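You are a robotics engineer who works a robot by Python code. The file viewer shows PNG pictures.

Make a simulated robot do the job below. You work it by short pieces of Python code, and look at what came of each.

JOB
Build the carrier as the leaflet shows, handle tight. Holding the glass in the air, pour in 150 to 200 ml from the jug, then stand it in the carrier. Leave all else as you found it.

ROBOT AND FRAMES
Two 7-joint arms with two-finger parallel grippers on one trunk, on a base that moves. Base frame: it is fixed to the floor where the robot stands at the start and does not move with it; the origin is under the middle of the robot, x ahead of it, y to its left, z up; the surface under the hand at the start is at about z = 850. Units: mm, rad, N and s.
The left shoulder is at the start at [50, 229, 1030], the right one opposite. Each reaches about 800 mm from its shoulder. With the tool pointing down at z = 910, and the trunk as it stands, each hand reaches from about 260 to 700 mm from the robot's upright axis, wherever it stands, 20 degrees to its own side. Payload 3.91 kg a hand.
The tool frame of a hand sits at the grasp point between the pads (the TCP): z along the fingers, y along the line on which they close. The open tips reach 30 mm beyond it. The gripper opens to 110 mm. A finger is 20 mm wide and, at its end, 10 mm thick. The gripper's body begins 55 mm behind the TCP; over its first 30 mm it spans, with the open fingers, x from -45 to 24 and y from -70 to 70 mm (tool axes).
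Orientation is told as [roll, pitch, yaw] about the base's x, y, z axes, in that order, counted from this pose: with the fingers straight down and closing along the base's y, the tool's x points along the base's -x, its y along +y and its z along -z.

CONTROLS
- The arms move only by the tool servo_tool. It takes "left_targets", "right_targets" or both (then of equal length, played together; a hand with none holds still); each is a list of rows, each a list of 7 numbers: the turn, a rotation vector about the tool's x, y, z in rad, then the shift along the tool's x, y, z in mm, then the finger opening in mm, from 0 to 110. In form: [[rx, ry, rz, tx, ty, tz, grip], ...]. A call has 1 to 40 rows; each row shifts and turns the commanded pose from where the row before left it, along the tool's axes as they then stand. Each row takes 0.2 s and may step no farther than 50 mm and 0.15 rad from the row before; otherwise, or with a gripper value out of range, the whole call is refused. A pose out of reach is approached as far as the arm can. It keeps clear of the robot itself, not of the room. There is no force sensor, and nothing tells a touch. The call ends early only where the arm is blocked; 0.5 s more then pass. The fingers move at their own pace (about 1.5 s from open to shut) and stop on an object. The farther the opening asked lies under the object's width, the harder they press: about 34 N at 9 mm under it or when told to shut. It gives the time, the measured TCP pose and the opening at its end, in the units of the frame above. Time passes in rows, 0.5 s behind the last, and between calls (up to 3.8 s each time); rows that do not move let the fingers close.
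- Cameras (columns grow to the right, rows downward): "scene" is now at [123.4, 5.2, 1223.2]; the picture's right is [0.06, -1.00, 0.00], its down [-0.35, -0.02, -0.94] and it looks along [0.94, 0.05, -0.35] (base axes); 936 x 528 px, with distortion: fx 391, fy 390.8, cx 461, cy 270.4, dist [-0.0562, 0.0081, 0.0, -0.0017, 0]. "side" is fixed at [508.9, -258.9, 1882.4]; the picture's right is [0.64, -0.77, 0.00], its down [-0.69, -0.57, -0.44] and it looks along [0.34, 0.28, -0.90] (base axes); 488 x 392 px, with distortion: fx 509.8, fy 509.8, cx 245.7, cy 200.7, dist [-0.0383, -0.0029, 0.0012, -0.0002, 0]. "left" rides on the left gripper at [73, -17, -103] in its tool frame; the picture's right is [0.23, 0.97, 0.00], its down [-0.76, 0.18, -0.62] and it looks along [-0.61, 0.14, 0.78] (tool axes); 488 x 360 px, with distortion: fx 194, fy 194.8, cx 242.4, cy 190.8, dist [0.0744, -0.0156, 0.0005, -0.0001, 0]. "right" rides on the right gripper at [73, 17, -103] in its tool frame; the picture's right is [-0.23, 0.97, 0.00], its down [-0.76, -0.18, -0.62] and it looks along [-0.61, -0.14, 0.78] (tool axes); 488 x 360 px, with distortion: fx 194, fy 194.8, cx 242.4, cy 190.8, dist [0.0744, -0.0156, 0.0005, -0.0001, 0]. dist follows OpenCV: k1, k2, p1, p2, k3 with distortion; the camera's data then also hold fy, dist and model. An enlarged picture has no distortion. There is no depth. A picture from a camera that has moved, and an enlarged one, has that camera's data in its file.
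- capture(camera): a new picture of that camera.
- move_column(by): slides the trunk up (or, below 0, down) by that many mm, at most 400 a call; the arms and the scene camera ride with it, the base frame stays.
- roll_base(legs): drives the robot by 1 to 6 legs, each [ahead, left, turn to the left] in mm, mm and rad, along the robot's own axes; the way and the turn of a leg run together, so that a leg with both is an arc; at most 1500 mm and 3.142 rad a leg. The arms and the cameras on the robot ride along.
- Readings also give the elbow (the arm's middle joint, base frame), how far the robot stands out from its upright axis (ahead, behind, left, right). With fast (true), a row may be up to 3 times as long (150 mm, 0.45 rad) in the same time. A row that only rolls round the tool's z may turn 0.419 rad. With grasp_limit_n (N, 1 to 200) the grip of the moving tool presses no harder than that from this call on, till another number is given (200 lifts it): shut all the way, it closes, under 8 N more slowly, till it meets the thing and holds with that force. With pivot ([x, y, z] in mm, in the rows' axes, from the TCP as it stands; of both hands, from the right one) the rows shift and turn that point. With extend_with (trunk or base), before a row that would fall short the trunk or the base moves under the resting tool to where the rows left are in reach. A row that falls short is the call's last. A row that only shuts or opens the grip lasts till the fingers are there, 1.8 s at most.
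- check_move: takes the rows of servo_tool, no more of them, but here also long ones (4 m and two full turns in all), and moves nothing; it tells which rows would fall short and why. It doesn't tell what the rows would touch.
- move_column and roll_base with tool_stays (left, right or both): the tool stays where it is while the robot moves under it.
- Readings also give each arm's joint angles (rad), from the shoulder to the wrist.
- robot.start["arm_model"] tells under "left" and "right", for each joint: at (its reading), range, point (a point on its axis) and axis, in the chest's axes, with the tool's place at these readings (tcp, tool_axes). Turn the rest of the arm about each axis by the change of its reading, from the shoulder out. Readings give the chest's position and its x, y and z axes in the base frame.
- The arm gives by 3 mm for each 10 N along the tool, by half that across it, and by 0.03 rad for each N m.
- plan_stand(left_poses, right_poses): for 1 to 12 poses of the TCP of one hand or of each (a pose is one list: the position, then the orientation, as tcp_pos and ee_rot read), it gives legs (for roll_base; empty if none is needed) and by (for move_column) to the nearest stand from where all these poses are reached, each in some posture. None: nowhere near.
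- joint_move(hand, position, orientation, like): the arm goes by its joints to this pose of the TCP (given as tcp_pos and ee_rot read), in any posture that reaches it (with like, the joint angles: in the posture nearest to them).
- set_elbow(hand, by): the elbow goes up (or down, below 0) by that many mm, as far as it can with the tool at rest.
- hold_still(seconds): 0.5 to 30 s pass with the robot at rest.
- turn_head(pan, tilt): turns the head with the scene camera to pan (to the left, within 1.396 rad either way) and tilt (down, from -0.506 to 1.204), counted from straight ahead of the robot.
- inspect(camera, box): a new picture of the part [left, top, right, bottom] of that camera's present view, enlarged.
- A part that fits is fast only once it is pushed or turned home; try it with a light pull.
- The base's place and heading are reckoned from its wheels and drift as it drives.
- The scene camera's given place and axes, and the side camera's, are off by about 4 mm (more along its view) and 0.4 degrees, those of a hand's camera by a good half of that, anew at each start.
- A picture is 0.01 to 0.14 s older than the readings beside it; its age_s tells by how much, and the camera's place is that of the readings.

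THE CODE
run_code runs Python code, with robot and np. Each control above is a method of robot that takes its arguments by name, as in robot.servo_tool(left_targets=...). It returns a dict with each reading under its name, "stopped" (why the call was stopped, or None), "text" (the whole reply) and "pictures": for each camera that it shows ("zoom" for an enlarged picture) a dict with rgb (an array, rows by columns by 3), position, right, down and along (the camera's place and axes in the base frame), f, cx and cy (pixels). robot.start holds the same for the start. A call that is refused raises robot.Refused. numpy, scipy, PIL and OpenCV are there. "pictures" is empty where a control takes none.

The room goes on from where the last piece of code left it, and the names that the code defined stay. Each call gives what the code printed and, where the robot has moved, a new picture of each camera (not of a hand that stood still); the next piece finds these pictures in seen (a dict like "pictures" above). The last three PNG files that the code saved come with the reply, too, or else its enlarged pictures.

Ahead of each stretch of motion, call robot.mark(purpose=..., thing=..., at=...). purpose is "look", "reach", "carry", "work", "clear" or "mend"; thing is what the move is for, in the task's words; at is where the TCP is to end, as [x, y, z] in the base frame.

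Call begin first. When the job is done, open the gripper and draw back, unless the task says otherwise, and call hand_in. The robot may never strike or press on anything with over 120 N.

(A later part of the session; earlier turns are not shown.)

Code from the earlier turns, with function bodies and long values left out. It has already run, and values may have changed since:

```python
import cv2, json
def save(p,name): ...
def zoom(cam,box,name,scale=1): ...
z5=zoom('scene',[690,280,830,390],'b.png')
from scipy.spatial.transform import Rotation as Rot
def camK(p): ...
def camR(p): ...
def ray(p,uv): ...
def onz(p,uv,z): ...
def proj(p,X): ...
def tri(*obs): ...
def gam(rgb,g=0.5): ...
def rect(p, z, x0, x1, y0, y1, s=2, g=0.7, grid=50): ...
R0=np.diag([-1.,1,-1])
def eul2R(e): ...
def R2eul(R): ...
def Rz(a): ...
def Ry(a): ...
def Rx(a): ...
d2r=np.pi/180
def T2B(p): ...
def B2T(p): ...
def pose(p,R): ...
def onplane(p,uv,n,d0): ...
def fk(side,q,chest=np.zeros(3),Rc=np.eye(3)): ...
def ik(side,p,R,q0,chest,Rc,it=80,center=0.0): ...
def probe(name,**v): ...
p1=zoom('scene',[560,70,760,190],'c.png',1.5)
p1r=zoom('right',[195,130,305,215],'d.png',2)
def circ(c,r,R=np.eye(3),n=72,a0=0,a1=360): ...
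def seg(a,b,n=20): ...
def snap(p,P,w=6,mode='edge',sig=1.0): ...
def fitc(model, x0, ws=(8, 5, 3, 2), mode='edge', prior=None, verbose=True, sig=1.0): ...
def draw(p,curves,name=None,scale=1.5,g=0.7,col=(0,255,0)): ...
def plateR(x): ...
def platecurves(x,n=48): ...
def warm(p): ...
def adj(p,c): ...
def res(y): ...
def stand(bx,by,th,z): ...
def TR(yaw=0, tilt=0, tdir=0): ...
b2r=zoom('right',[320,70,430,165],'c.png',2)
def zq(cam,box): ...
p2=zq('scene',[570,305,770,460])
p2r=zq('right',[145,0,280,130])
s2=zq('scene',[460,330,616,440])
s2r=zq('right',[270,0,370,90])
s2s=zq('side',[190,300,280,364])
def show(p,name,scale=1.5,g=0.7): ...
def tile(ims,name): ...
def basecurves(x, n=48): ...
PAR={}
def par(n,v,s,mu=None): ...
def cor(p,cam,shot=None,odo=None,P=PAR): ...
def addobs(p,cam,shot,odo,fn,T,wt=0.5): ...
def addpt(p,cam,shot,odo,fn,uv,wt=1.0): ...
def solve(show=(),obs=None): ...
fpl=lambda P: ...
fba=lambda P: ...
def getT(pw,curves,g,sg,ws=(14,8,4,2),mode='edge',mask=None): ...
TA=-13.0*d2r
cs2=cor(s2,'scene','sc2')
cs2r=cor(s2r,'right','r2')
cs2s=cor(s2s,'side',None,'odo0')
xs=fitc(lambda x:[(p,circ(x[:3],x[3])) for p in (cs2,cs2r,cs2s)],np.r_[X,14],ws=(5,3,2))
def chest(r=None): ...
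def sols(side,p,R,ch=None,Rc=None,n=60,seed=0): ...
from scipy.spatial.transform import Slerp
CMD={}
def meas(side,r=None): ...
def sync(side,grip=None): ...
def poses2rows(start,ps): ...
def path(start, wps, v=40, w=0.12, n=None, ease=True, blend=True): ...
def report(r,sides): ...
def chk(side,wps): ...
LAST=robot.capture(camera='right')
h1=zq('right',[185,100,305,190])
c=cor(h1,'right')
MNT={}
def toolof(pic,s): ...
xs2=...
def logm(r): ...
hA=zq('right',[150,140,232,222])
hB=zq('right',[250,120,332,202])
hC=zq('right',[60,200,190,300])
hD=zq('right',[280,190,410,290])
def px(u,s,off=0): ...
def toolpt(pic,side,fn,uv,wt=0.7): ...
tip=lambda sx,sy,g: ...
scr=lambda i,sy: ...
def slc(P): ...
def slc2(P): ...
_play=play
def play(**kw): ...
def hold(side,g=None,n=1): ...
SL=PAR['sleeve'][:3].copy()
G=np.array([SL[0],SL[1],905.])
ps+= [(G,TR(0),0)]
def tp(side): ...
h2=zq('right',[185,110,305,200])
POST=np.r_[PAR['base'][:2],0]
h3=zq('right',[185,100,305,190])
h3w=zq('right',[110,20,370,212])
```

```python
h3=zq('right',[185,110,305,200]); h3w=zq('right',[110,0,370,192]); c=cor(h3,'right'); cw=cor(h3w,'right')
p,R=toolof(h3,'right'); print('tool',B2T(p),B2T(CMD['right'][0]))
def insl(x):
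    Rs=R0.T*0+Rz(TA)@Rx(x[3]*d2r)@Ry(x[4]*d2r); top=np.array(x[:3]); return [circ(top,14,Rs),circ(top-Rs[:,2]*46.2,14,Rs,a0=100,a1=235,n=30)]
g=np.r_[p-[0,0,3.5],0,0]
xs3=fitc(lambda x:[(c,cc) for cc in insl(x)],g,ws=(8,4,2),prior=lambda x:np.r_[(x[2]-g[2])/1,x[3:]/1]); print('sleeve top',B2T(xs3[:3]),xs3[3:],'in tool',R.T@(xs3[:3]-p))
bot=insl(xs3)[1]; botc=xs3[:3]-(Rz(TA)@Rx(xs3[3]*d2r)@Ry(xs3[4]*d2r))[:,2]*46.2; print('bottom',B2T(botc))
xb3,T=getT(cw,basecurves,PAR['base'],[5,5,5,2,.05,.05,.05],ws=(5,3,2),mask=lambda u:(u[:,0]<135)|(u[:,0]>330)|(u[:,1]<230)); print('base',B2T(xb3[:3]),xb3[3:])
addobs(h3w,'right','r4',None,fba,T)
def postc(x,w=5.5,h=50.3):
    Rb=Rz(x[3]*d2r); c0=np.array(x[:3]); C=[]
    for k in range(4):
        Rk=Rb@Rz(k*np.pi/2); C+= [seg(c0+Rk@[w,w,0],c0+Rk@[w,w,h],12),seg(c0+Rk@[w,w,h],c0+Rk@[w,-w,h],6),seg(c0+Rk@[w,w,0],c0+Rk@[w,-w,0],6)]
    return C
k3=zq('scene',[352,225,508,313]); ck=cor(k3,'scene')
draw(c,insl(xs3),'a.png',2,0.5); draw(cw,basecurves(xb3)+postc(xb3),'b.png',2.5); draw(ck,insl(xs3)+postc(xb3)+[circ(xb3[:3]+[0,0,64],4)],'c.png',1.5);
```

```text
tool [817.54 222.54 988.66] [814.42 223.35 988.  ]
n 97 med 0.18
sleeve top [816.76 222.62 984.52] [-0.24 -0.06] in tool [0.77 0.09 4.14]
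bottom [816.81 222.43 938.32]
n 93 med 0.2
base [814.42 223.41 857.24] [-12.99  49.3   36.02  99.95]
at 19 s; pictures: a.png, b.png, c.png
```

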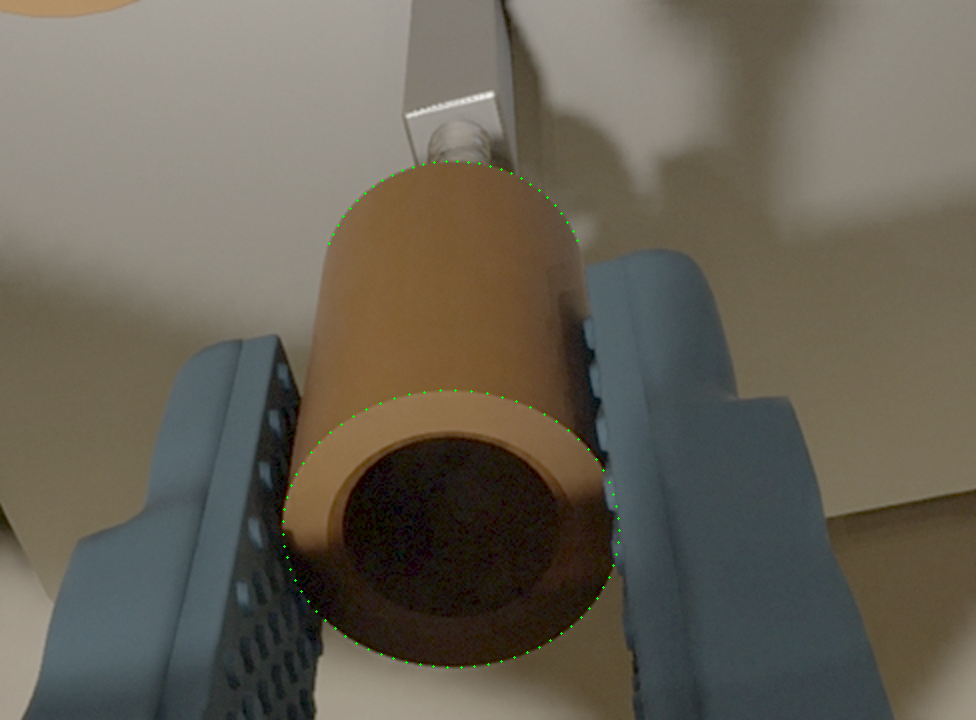

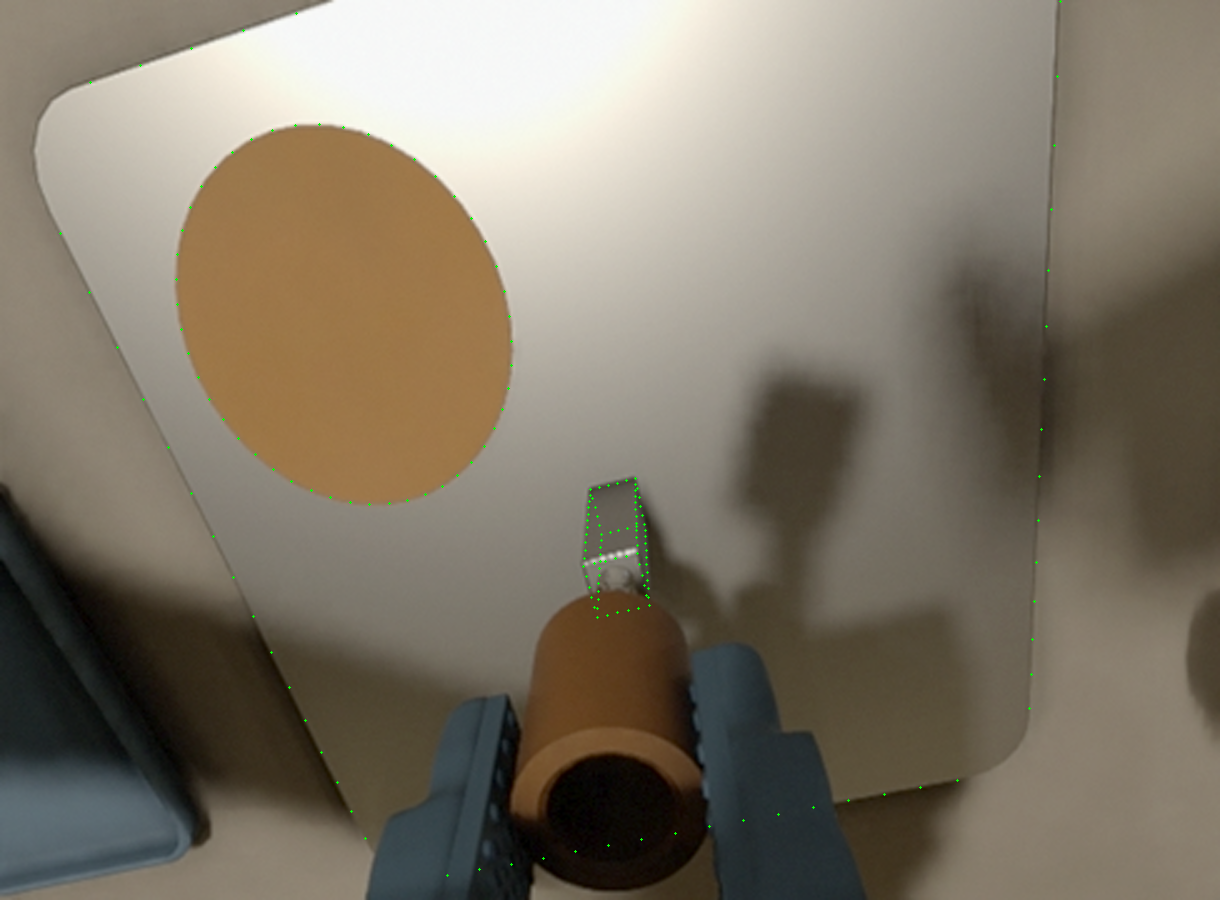

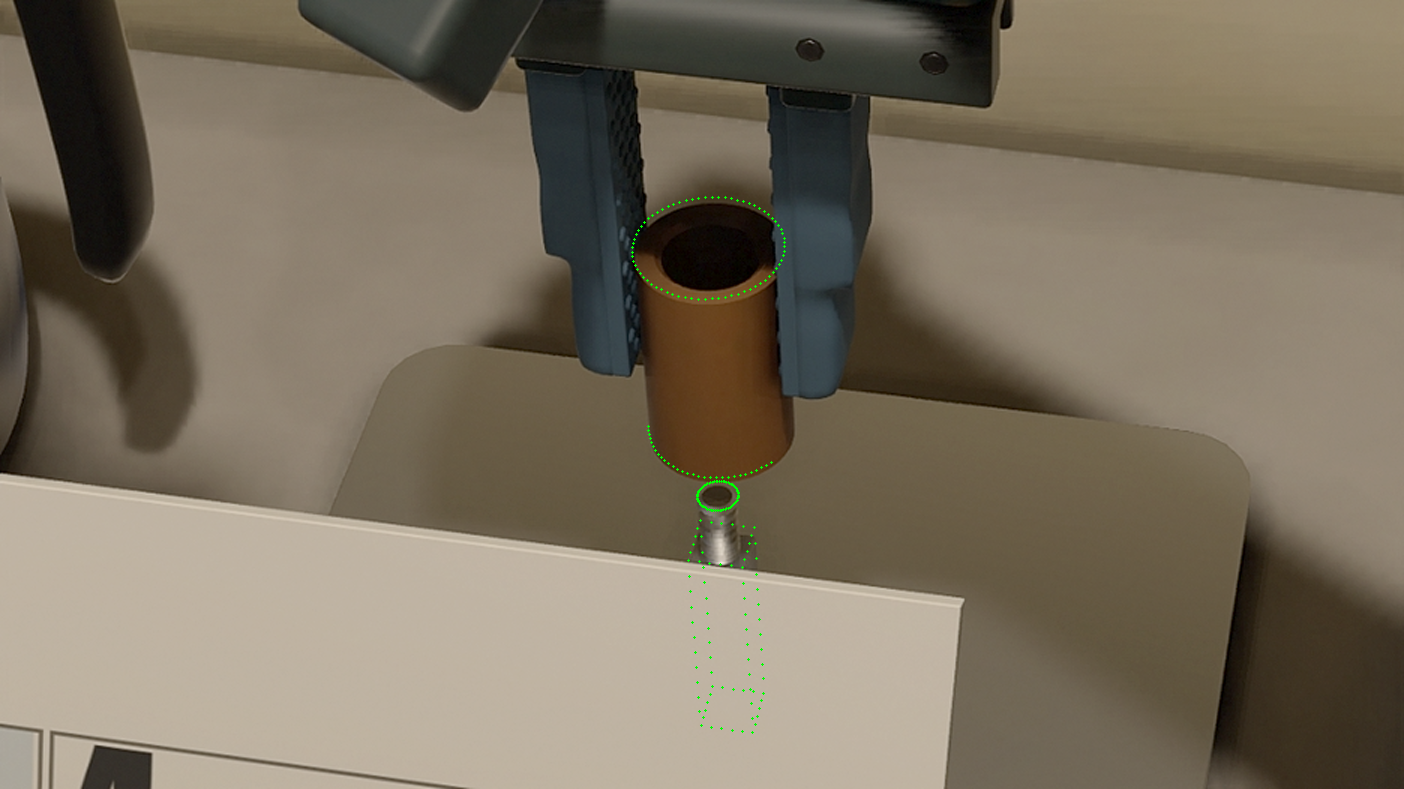

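```python
def rel(side,d,dR=None,g=None):
    c=CMD[side]; return (c[0]+T2B(d),c[1] if dR is None else dR@c[1],c[2] if g is None else g)
def sleeve_off():
    h3=zq('right',[185,110,305,200]); h3w=zq('right',[70,0,400,192]); c=cor(h3,'right'); cw=cor(h3w,'right'); p,R=toolof(h3,'right')
    g=np.r_[p+R@[.77,.09,4.14],0,0]
    x=fitc(lambda x:[(c,cc) for cc in insl(x)],g,ws=(8,4,2),prior=lambda x:np.r_[(x[2]-g[2])/1,x[3:]/1])
    b=x[:3]-(Rz(TA)@Rx(x[3]*d2r)@Ry(x[4]*d2r))[:,2]*46.2
    xb,T=getT(cw,basecurves,xb3,[5,5,5,2,.05,.05,.05],ws=(5,3,2))
    print('tool',B2T(p),'in tool',R.T@(x[:3]-p),'bottom',B2T(b),'base',B2T(xb[:3]),xb[3]); draw(cw,basecurves(xb)+insl(x)+postc(xb),'a.png',2.5)
    return B2T(b-xb[:3])
play(right=path(CMD['right'],[rel('right',[-2.4,1.0,-12]),rel('right',[-2.4,1.0,-27])],v=10))
off=sleeve_off(); print(off)
```

```text
right t 20.1 T [813.65 222.74 962.3 ] err [ 1.63 -1.61  1.3 ] rot err(deg) [-0.06 -0.11  0.11] grip 27.4 
  q [ 1.35 -0.04 -1.48  0.66 -1.78  1.46 -2.15] elbow [ 634.  -15. 1186.] chest [ 251.4   18.  1256.1]
n 94 med 0.04
n 100 med 0.21
tool [813.65 221.86 959.69] in tool [0.73 0.02 4.23] bottom [812.99 221.71 909.26] base [814.29 223.14 855.16] -13.011504563822381
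[-1.3  -1.44 54.1 ]
at 20 s; pictures: scene, right, side, a.png
```

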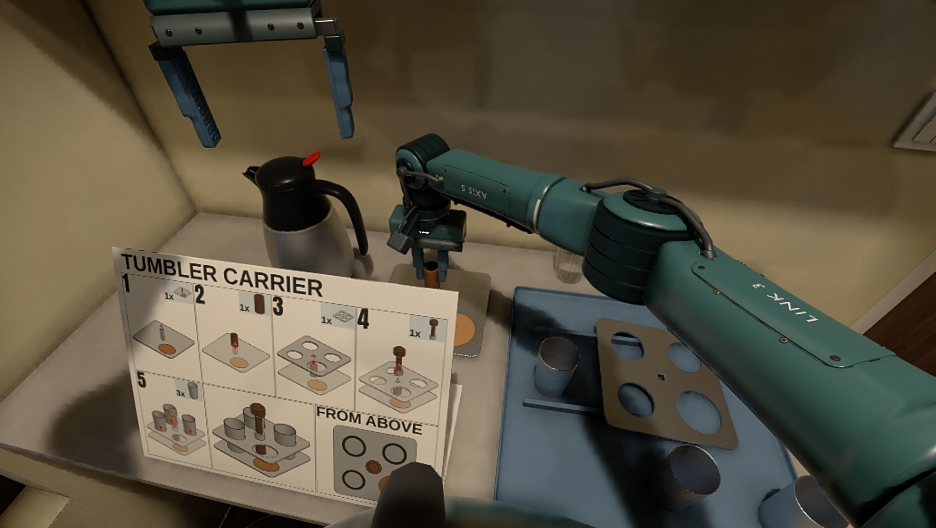

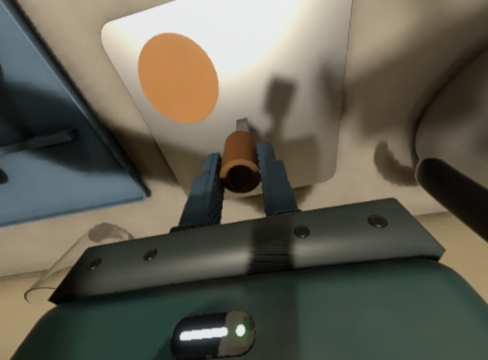

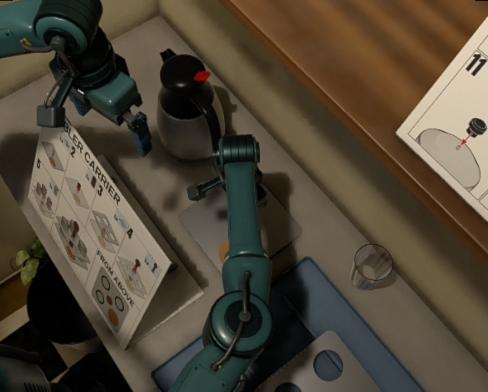

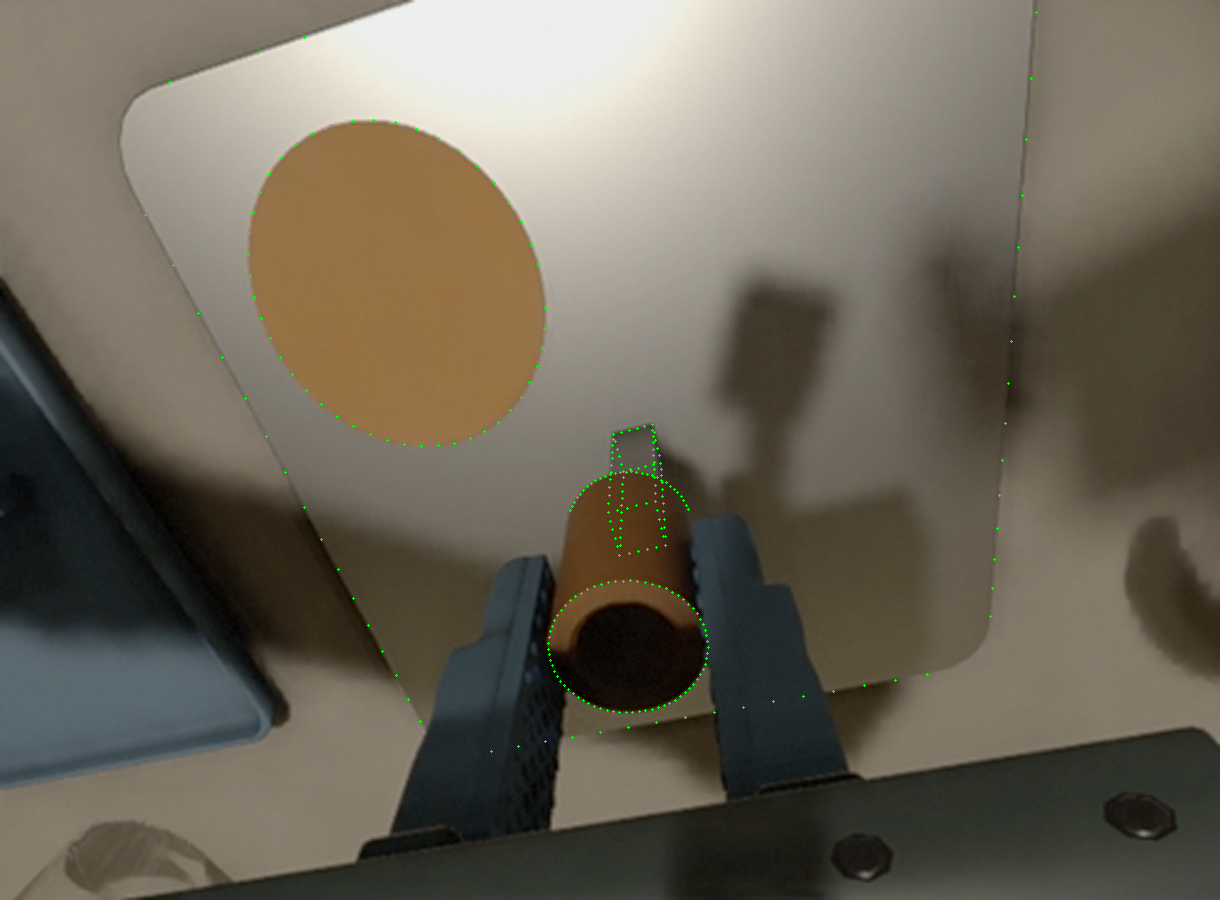

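```python
play(right=path(CMD['right'],[rel('right',[1.1,1.2,-1.5]),rel('right',[1.1,1.2,-8])],v=4,ease=False)+path(rel('right',[1.1,1.2,-8]),[rel('right',[1.1,1.2,-53])],v=14))
off=sleeve_off(); print(off)
```

```text
right t 22.1 T [814.01 225.18 907.3 ] err [ 0.89 -0.36 -0.7 ] rot err(deg) [-0.11 -0.23 -0.12] grip 27.4 
  q [ 1.27 -0.14 -1.51  0.45 -1.8   1.35 -2.25] elbow [ 613.   11. 1167.] chest [ 251.5   17.7 1256.2]
n 89 med 0.11
n 95 med 0.22
tool [814.39 224.68 907.56] in tool [0.76 0.06 4.13] bottom [814.18 224.36 857.23] base [814.48 223.57 855.87] -13.024003904279605
[-0.29  0.79  1.36]
at 22 s; pictures: scene, right, side, a.png
```

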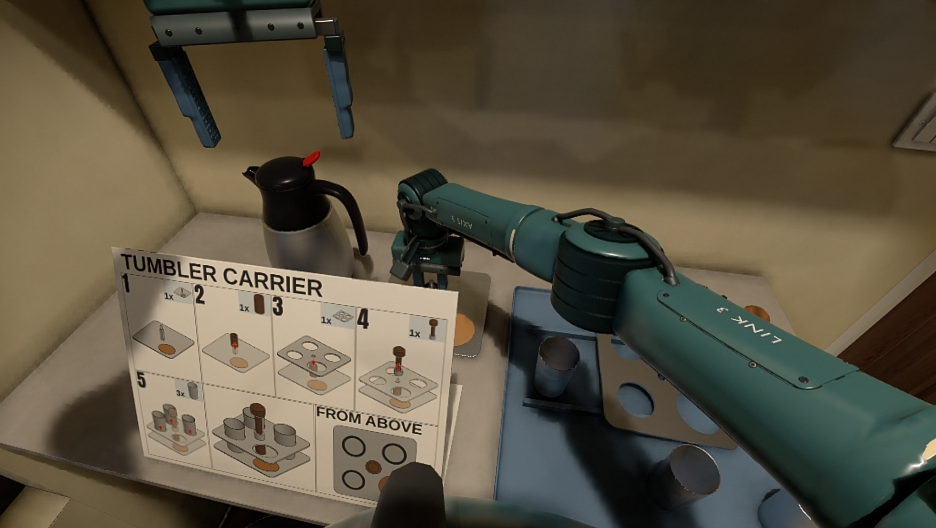

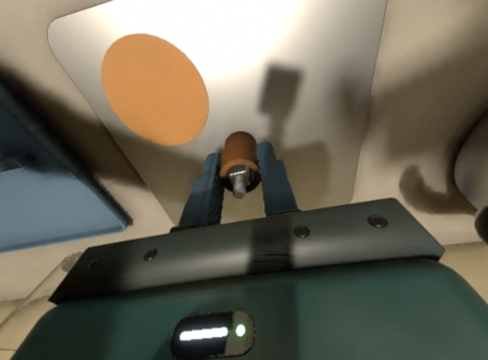

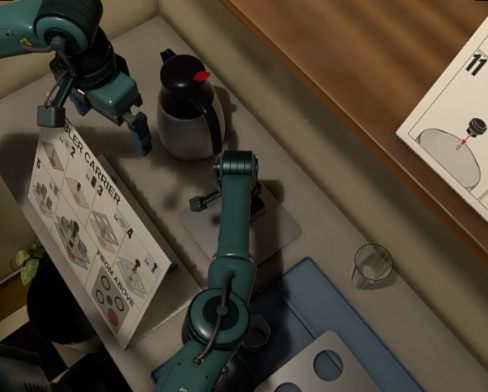

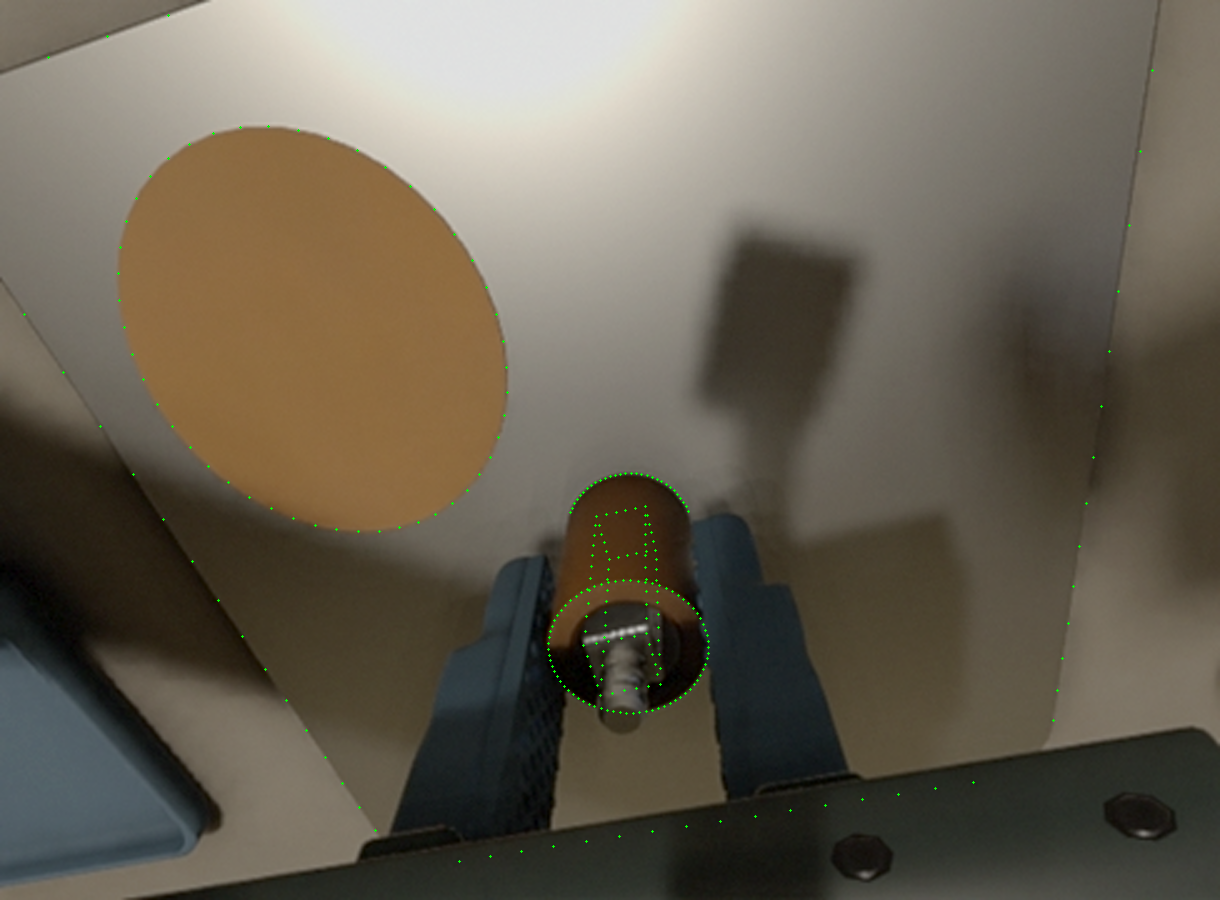

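```python
h5=zq('right',[200,145,282,206]); c5=cor(h5,'right')
bz=np.r_[T2B([814.48,223.57,855.87]),-13.02]
draw(c5,postc(bz)+[circ(bz[:3]+[0,0,64],4)],'a.png',2.5,0.5)
cp1=cor(p1,'scene','sc1','odo0'); cp1r=cor(p1r,'right','r1','odo0'); cp2=cor(p2,'scene','sc2'); cp2r=cor(p2r,'right','r2'); cz5=cor(z5,'scene','sc0','odo0')
print('knob top',tri((cp1,px((1105,55),1.5)),(cp2,(749,31)),(cp2r,(993-936,326)),(cp1r,px((167,677),2))))
print('collar top',tri((cp1,px((927,318),1.5)),(cp2,(659,145)),(cp1r,px((193,508),2))))
HX=tri((cp1,px((927,318),1.5)),(cp2,(659,145)),(cp1r,px((193,508),2)))[0]; print(B2T(HX))
def hcv(c,z0=854.4,hc=17,rc=15,zk0=78,zk1=98,rk=20.5,zt=105): return [circ([c[0],c[1],z0+z],r,n=40) for z,r in [(0,rc),(hc,rc),(zk0,rk),(zk1,rk),(zt,12)]]
def crop(im,box,s): return cv2.resize(im[box[1]:box[3],box[0]:box[2]],None,fx=s,fy=s)
tile([draw(cp1,hcv(HX),scale=2.5)[:720,1380:2000],draw(cp2,hcv(HX),scale=3)[:600,1800:2450],draw(cp1r,hcv(HX),scale=4)[850:,150:600]],'b.png')
```

```text
knob top (array([ 704.33, -464.85,  963.15]), [0.9772121384582685, 1.5566108166675572, 1.3608572944964128, 0.9110417197057961])
collar top (array([ 701.36, -464.69,  875.14]), [0.8942756154996867, 0.9379354512129504, 1.7429155744663374])
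[ 787.92 -295.01  875.14]
at 22 s; pictures: a.png, b.png
```

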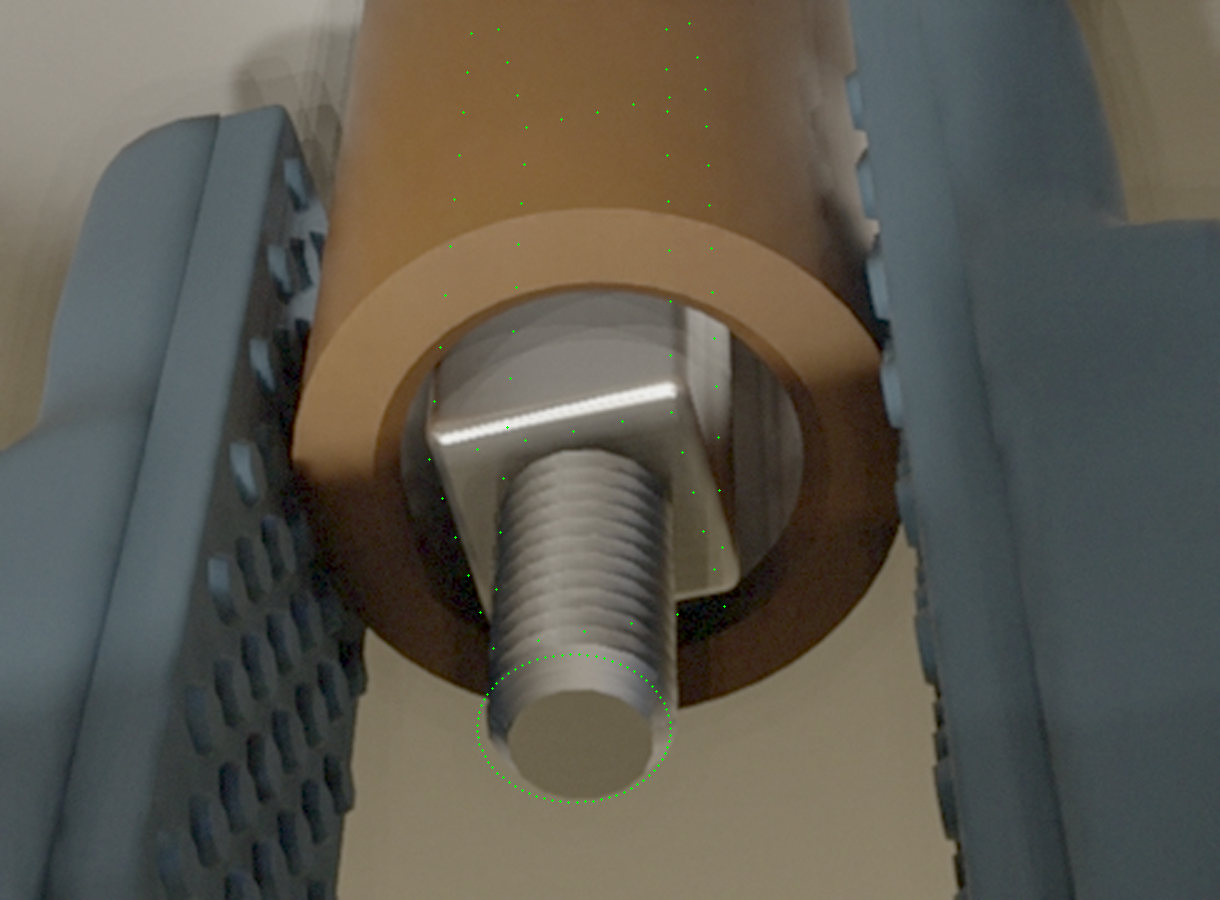

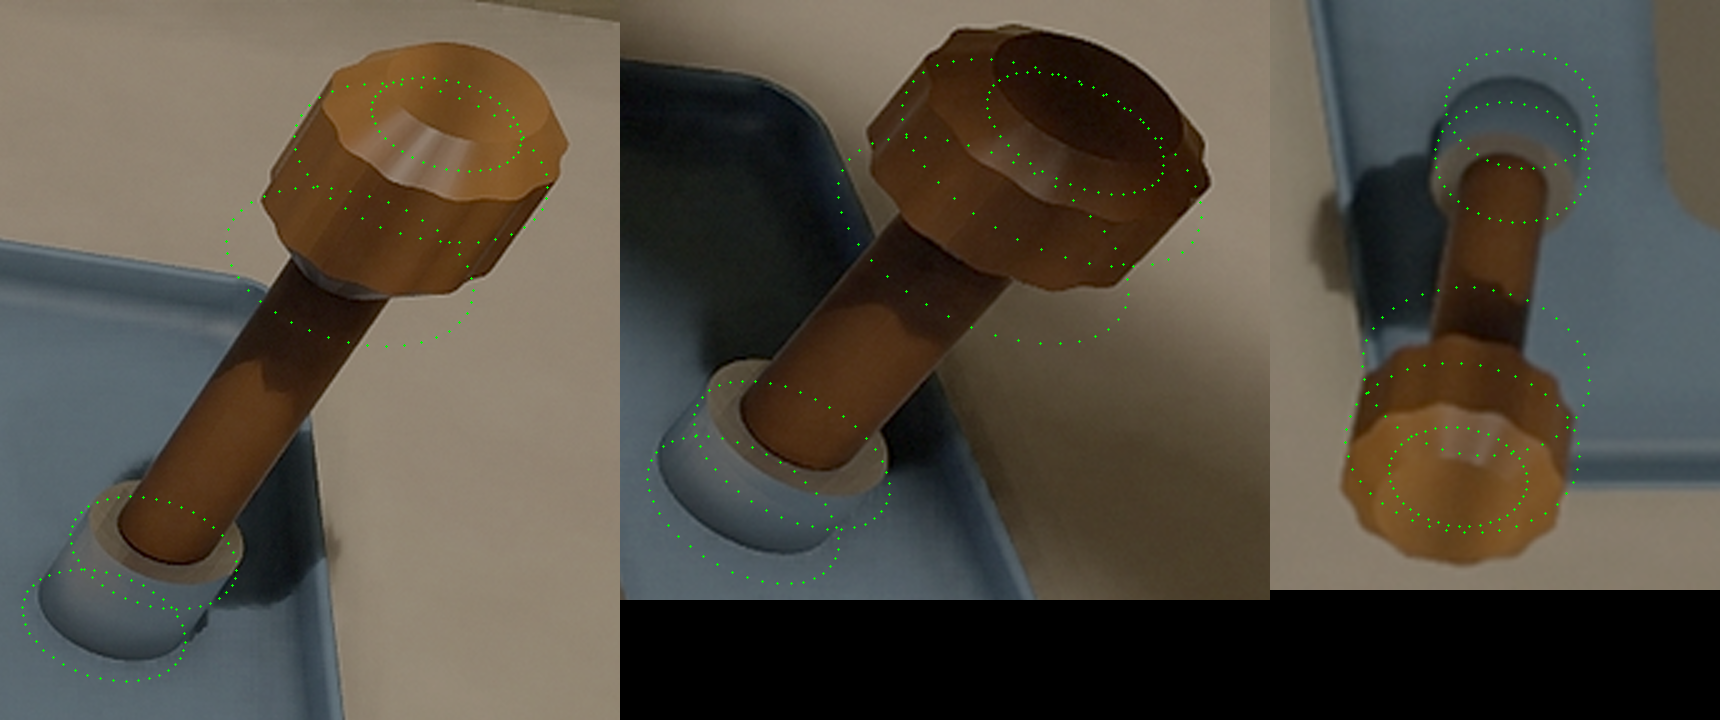

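```python
HX=np.array([704.3,-465.3,854.4])
def plate_grasp(x,up=21.5):
    Rp=plateR(x); return np.array(x[:3])+Rp@[2.09,2.09,up],Rp@Rz(-45*d2r)@R0
gp,gR=plate_grasp(PAR['plate']); pp,_=plate_grasp(PAR['plate'],55)
play(right=[rel('right',[0,-0.4,-2]),rel('right',[0,-0.4,-2],g=44)],quiet=True)
robot.mark(purpose='reach',thing='holed plate',at=gp.tolist())
wps=[(CMD['right'][0]+[0,0,62],TR(0),55),(T2B([800,150,1000]),TR(-5),70),(T2B([765,20,1012]),TR(-22),91),(T2B([725,-130,985]),gR,91),(pp,gR,91)]
play(right=path(CMD['right'],wps,v=44))
h6=zq('right',[100,20,380,225]); c6=cor(h6,'right')
x6,T=getT(warm(c6),platecurves,PAR['plate'],[5,5,5,2,2,2,.05,.05,.05,.05,.05],ws=(6,4,2)); print(x6,PAR['plate'])
draw(c6,platecurves(x6),'a.png',2.5);
```

```text
right t 26.4 T [ 719.08 -172.26  924.6 ] err [ 0.6  -0.25  0.01] rot err(deg) [-0.12  0.14  0.32] grip 90.6 
  q [ 1.05  1.33 -1.43  1.86 -1.72  1.18 -1.55] elbow [ 516. -390. 1211.] chest [ 251.4   18.  1256.2]
n 162 med 0.26
[ 660.26 -322.65  870.03  -13.      6.94    0.15   48.96   28.3    34.32   48.89  100.  ] [ 660.28 -324.54  869.72  -13.02    6.68    0.03   48.96   28.66   34.31   48.89  100.  ]
at 26 s; pictures: scene, right, side, a.png
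```

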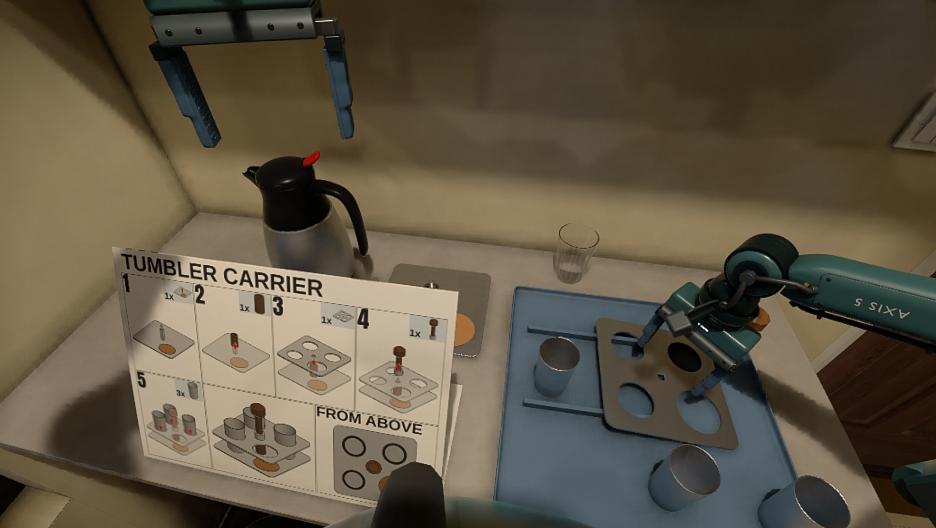

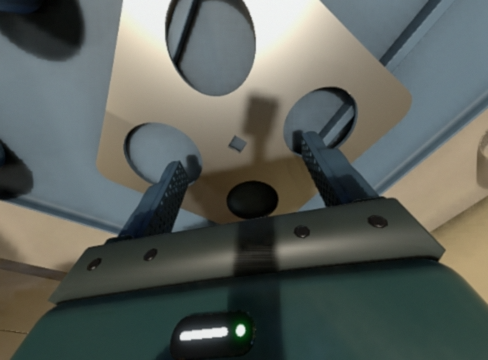

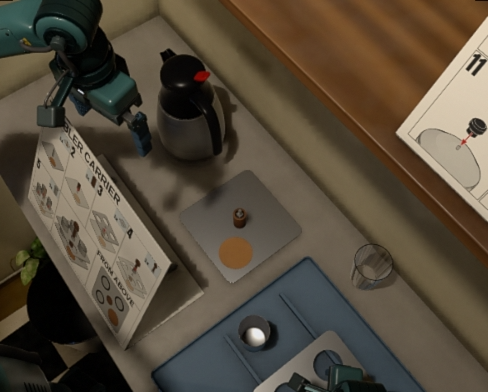

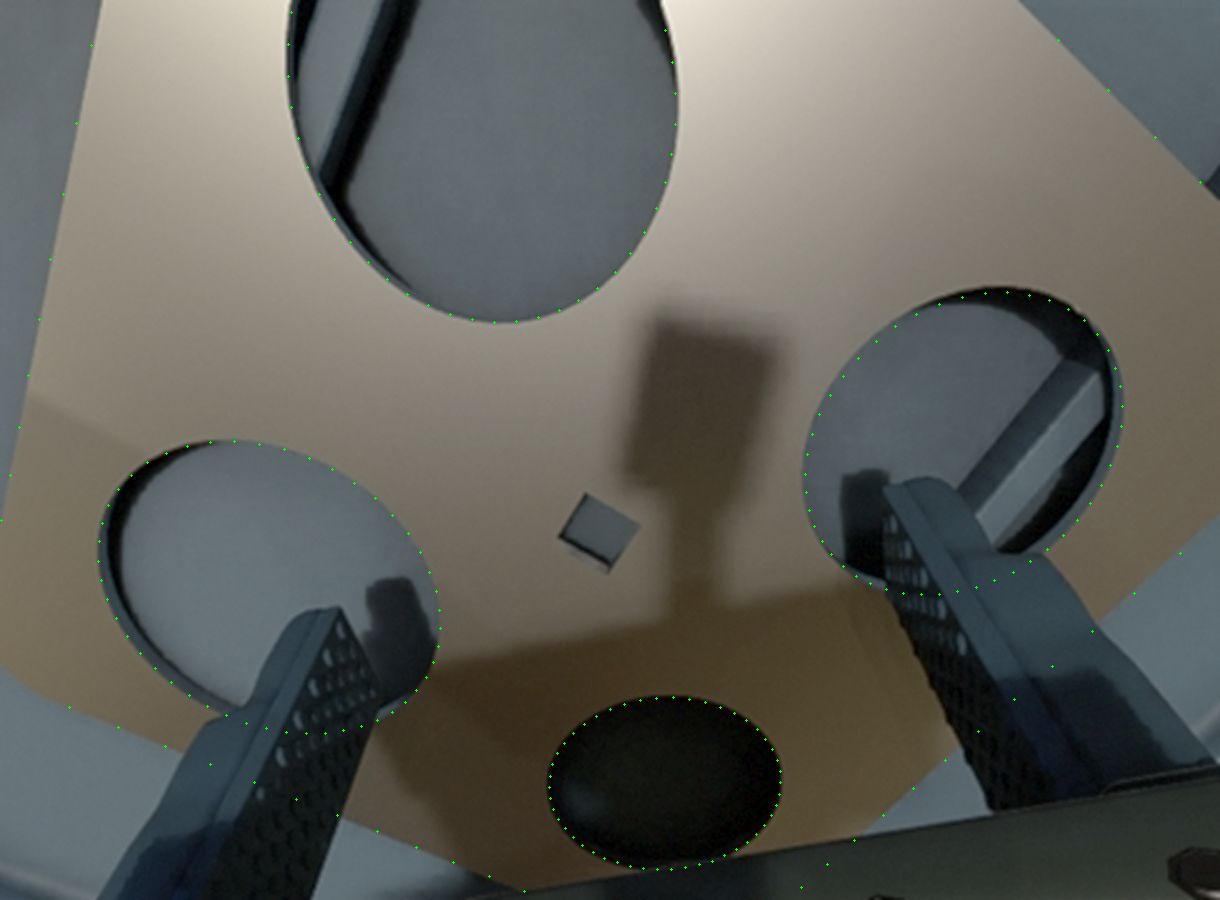

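```python
PD=np.array([49,28.7,34.4,49,100.])
def fitplate(c,g,ws=(4,2,1.5),sg=[5,5,5,2,2,2],free=False):
    g=np.array(g[:6],float)
    def model(x): return [(c,cc) for cc in platecurves(np.r_[x[:6],x[6:] if free else PD],n=72)]
    x=fitc(model,np.r_[g,PD] if free else g,ws=ws,prior=lambda x:np.r_[(x[:6]-g)/np.array(sg),(x[6:]-PD)/[.3,.3,.3,.3,.01] if free else []])
    return x if free else np.r_[x,PD]
print(fitplate(c6,x6,free=True))
x6=fitplate(c6,x6); print(x6)
p,R=toolof(h6,'right'); gp,gR=plate_grasp(x6)
print('grasp in tool',R.T@(gp-p),Rot.from_matrix(R.T@gR).as_rotvec()/d2r,'tool vs cmd',B2T(p-CMD['right'][0]))
foot=[gp+np.array([[x,s*y,30] for x,y in [(-10,45.5),(0,45.5),(10,45.5),(10,55.5),(0,55.5),(-10,55.5)]])@gR.T for s in(-1,1)]
print([f[:,2].min() for f in foot])
foot2=[f+[0,0,868.4]-np.c_[0*f[:,:2],f[:,2]] for f in foot]
print('rail',[B2T(onz(c6,px(u,2.5),868.4)) for u in [(1090,363),(975,515)]],[B2T(f) for f in foot[1]])
draw(c6,platecurves(x6)+foot2,'a.png',2.5);
```

```text
n 270 med 0.21
[ 660.15 -322.46  869.61  -13.03    6.44    0.01   48.94   28.75   34.27   48.89  100.  ]
n 262 med 0.24
[ 660.16 -322.53  869.48  -13.02    6.51    0.01   49.     28.7    34.4    49.    100.  ]
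grasp in tool [ 0.4  -0.56 34.48] [-0.06 -0.21  0.39] tool vs cmd [0.21 2.04 0.75]
[np.float64(856.0345187786893), np.float64(864.1107767769754)]
rail [array([777.41, -91.54, 868.4 ]), array([ 779.46, -123.63,  868.4 ])] [array([ 757.14, -137.79,  864.11]), array([ 750.07, -130.76,  864.91]), array([ 743.  , -123.73,  865.72]), array([ 750.08, -116.71,  866.52]), array([ 757.14, -123.74,  865.71]), array([ 764.21, -130.77,  864.91])]
at 26 s; pictures: a.png
```

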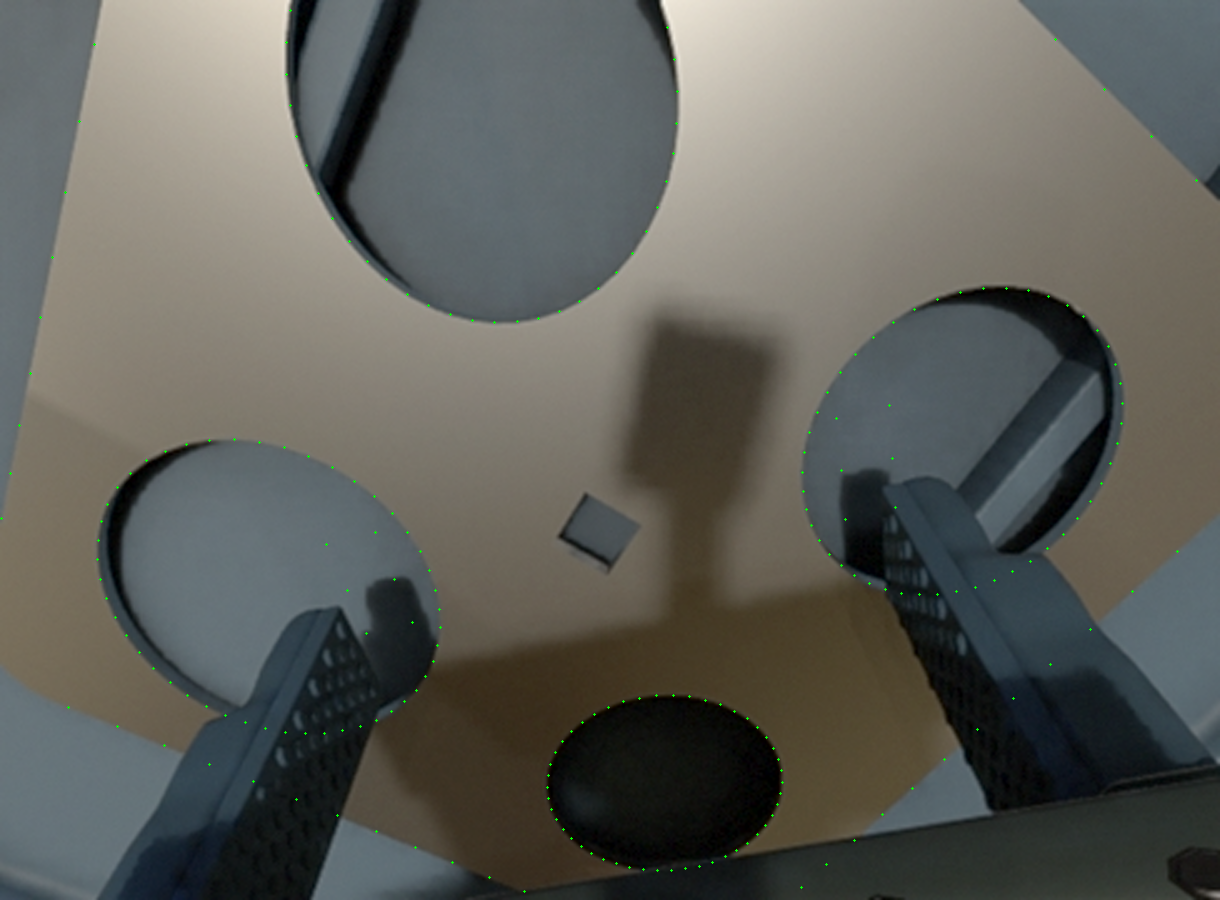

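```python
def relt(side,d,rv=(0,0,0),g=None,base=None):
    c=base or CMD[side]; return (c[0]+c[1]@np.array(d,float),c[1]@Rot.from_rotvec(np.array(rv)*d2r).as_matrix(),c[2] if g is None else g)
t=relt('right',[0.4,-0.5,34.2],[0,-0.1,0.3],90)
play(right=path(CMD['right'],[t],v=12)+[(t[0],t[1],0)],grasp_limit_n=200)
h7=zq('right',[80,30,400,235]); c7=cor(h7,'right'); p,R=toolof(h7,'right')
g=x6.copy(); g[:3]=p+R@[0,-2.95,21.5]
x7=fitplate(c7,g,ws=(8,4,2,1.5)); print(x7); gp,gR=plate_grasp(x7); print('grasp in tool',R.T@(gp-p),Rot.from_matrix(R.T@gR).as_rotvec()/d2r)
draw(c7,platecurves(x7),'a.png',2.5);
```

```text
right t 28.6 T [ 717.45 -166.99  890.5 ] err [-0.38  1.11 -0.11] rot err(deg) [-0.09  0.14 -0.01] grip 74.4 
  q [ 0.99  1.28 -1.45  1.8  -1.76  1.1  -1.53] elbow [ 522. -382. 1199.] chest [ 251.4   18.  1256.1]
n 217 med 0.24
[ 661.06 -323.62  870.    -13.04    6.57    0.26   49.     28.7    34.4    49.    100.  ]
grasp in tool [ 0.31  0.23 -0.06] [-0.06 -0.03 -0.1 ]
at 29 s; pictures: scene, right, side, a.png
```

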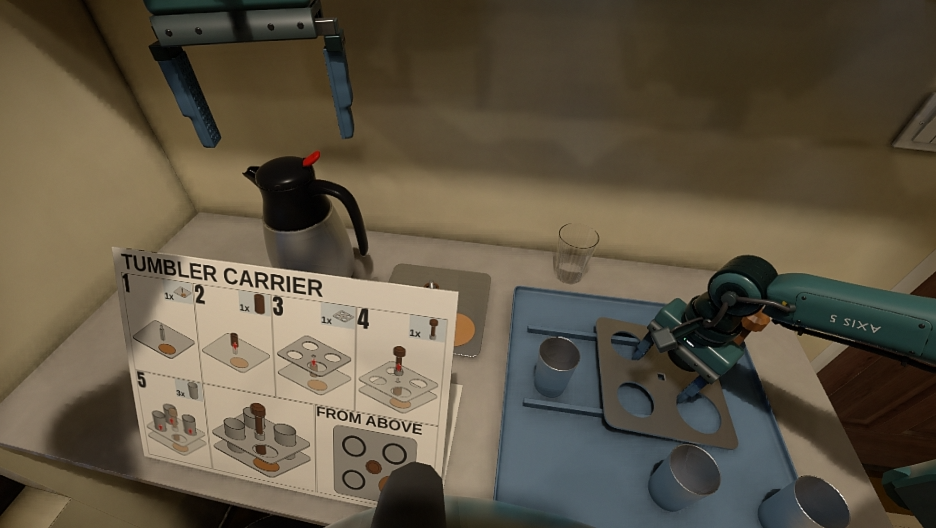

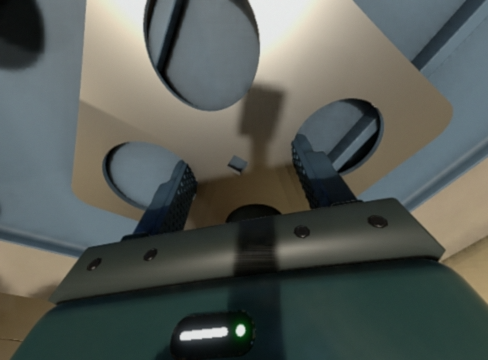

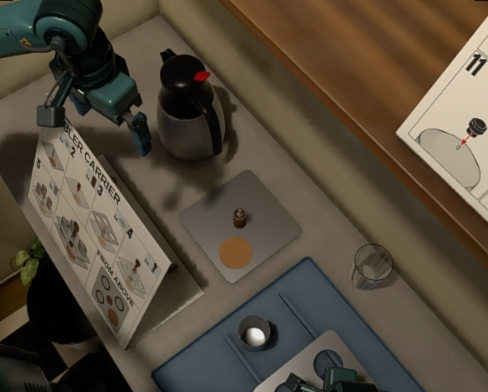

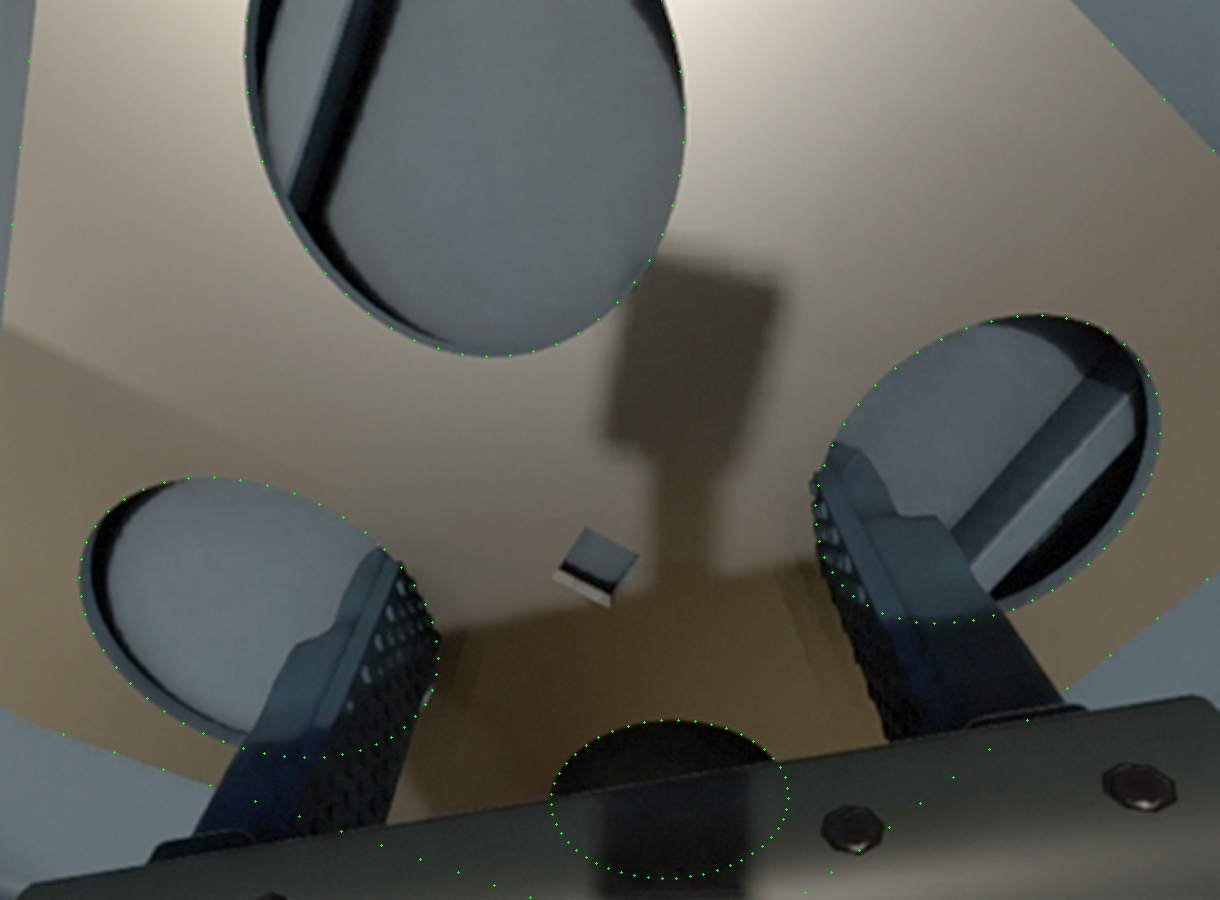

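```python
robot.mark(purpose='carry',thing='holed plate',at=(POST+T2B([2,2,928])).tolist())
c0=CMD['right'][0].copy()
Rh=Rot.from_matrix([CMD['right'][1],TR(-45)]); Rmid=Slerp([0,1],Rh)(0.5).as_matrix()
play(right=path(CMD['right'],[(c0+T2B([0,3,12]),CMD['right'][1],0),(c0+T2B([2,18,45]),Rmid,0),(c0+T2B([5,24,75]),TR(-45),0)],v=16))
def plate_in_hand(name='a.png'):
    h=zq('right',[80,30,400,235]); c=cor(h,'right'); p,R=toolof(h,'right')
    Rp=R@R0.T@Rz(45*d2r); e=Rot.from_matrix(Rp).as_euler('ZXY')/d2r
    g=np.r_[p+R@[0.3,-2.7,21.5],e]
    x=fitplate(c,g,ws=(8,4,2,1.5)); gp,gR=plate_grasp(x); print('plate',B2T(x[:3]),x[3:6],'grasp in tool',R.T@(gp-p),Rot.from_matrix(R.T@gR).as_rotvec()/d2r)
    draw(c,platecurves(x),name,2.5); return x,h,c
x8,h8,c8=plate_in_hand()
```

```text
right t 30.3 T [ 723.56 -144.54  965.6 ] err [ 0.73 -0.44 -0.01] rot err(deg) [0.32 0.   0.19] grip 74.4 
  q [ 1.12  1.24 -1.39  1.91 -1.78  1.39 -1.4 ] elbow [ 539. -375. 1215.] chest [ 251.    18.  1261.9]
n 221 med 0.24
plate [ 720.99 -145.35  943.24] [-12.74   0.63   0.19] grasp in tool [ 0.34  0.33 -0.22] [-0.02  0.11 -0.06]
at 30 s; pictures: scene, right, side, a.png
```

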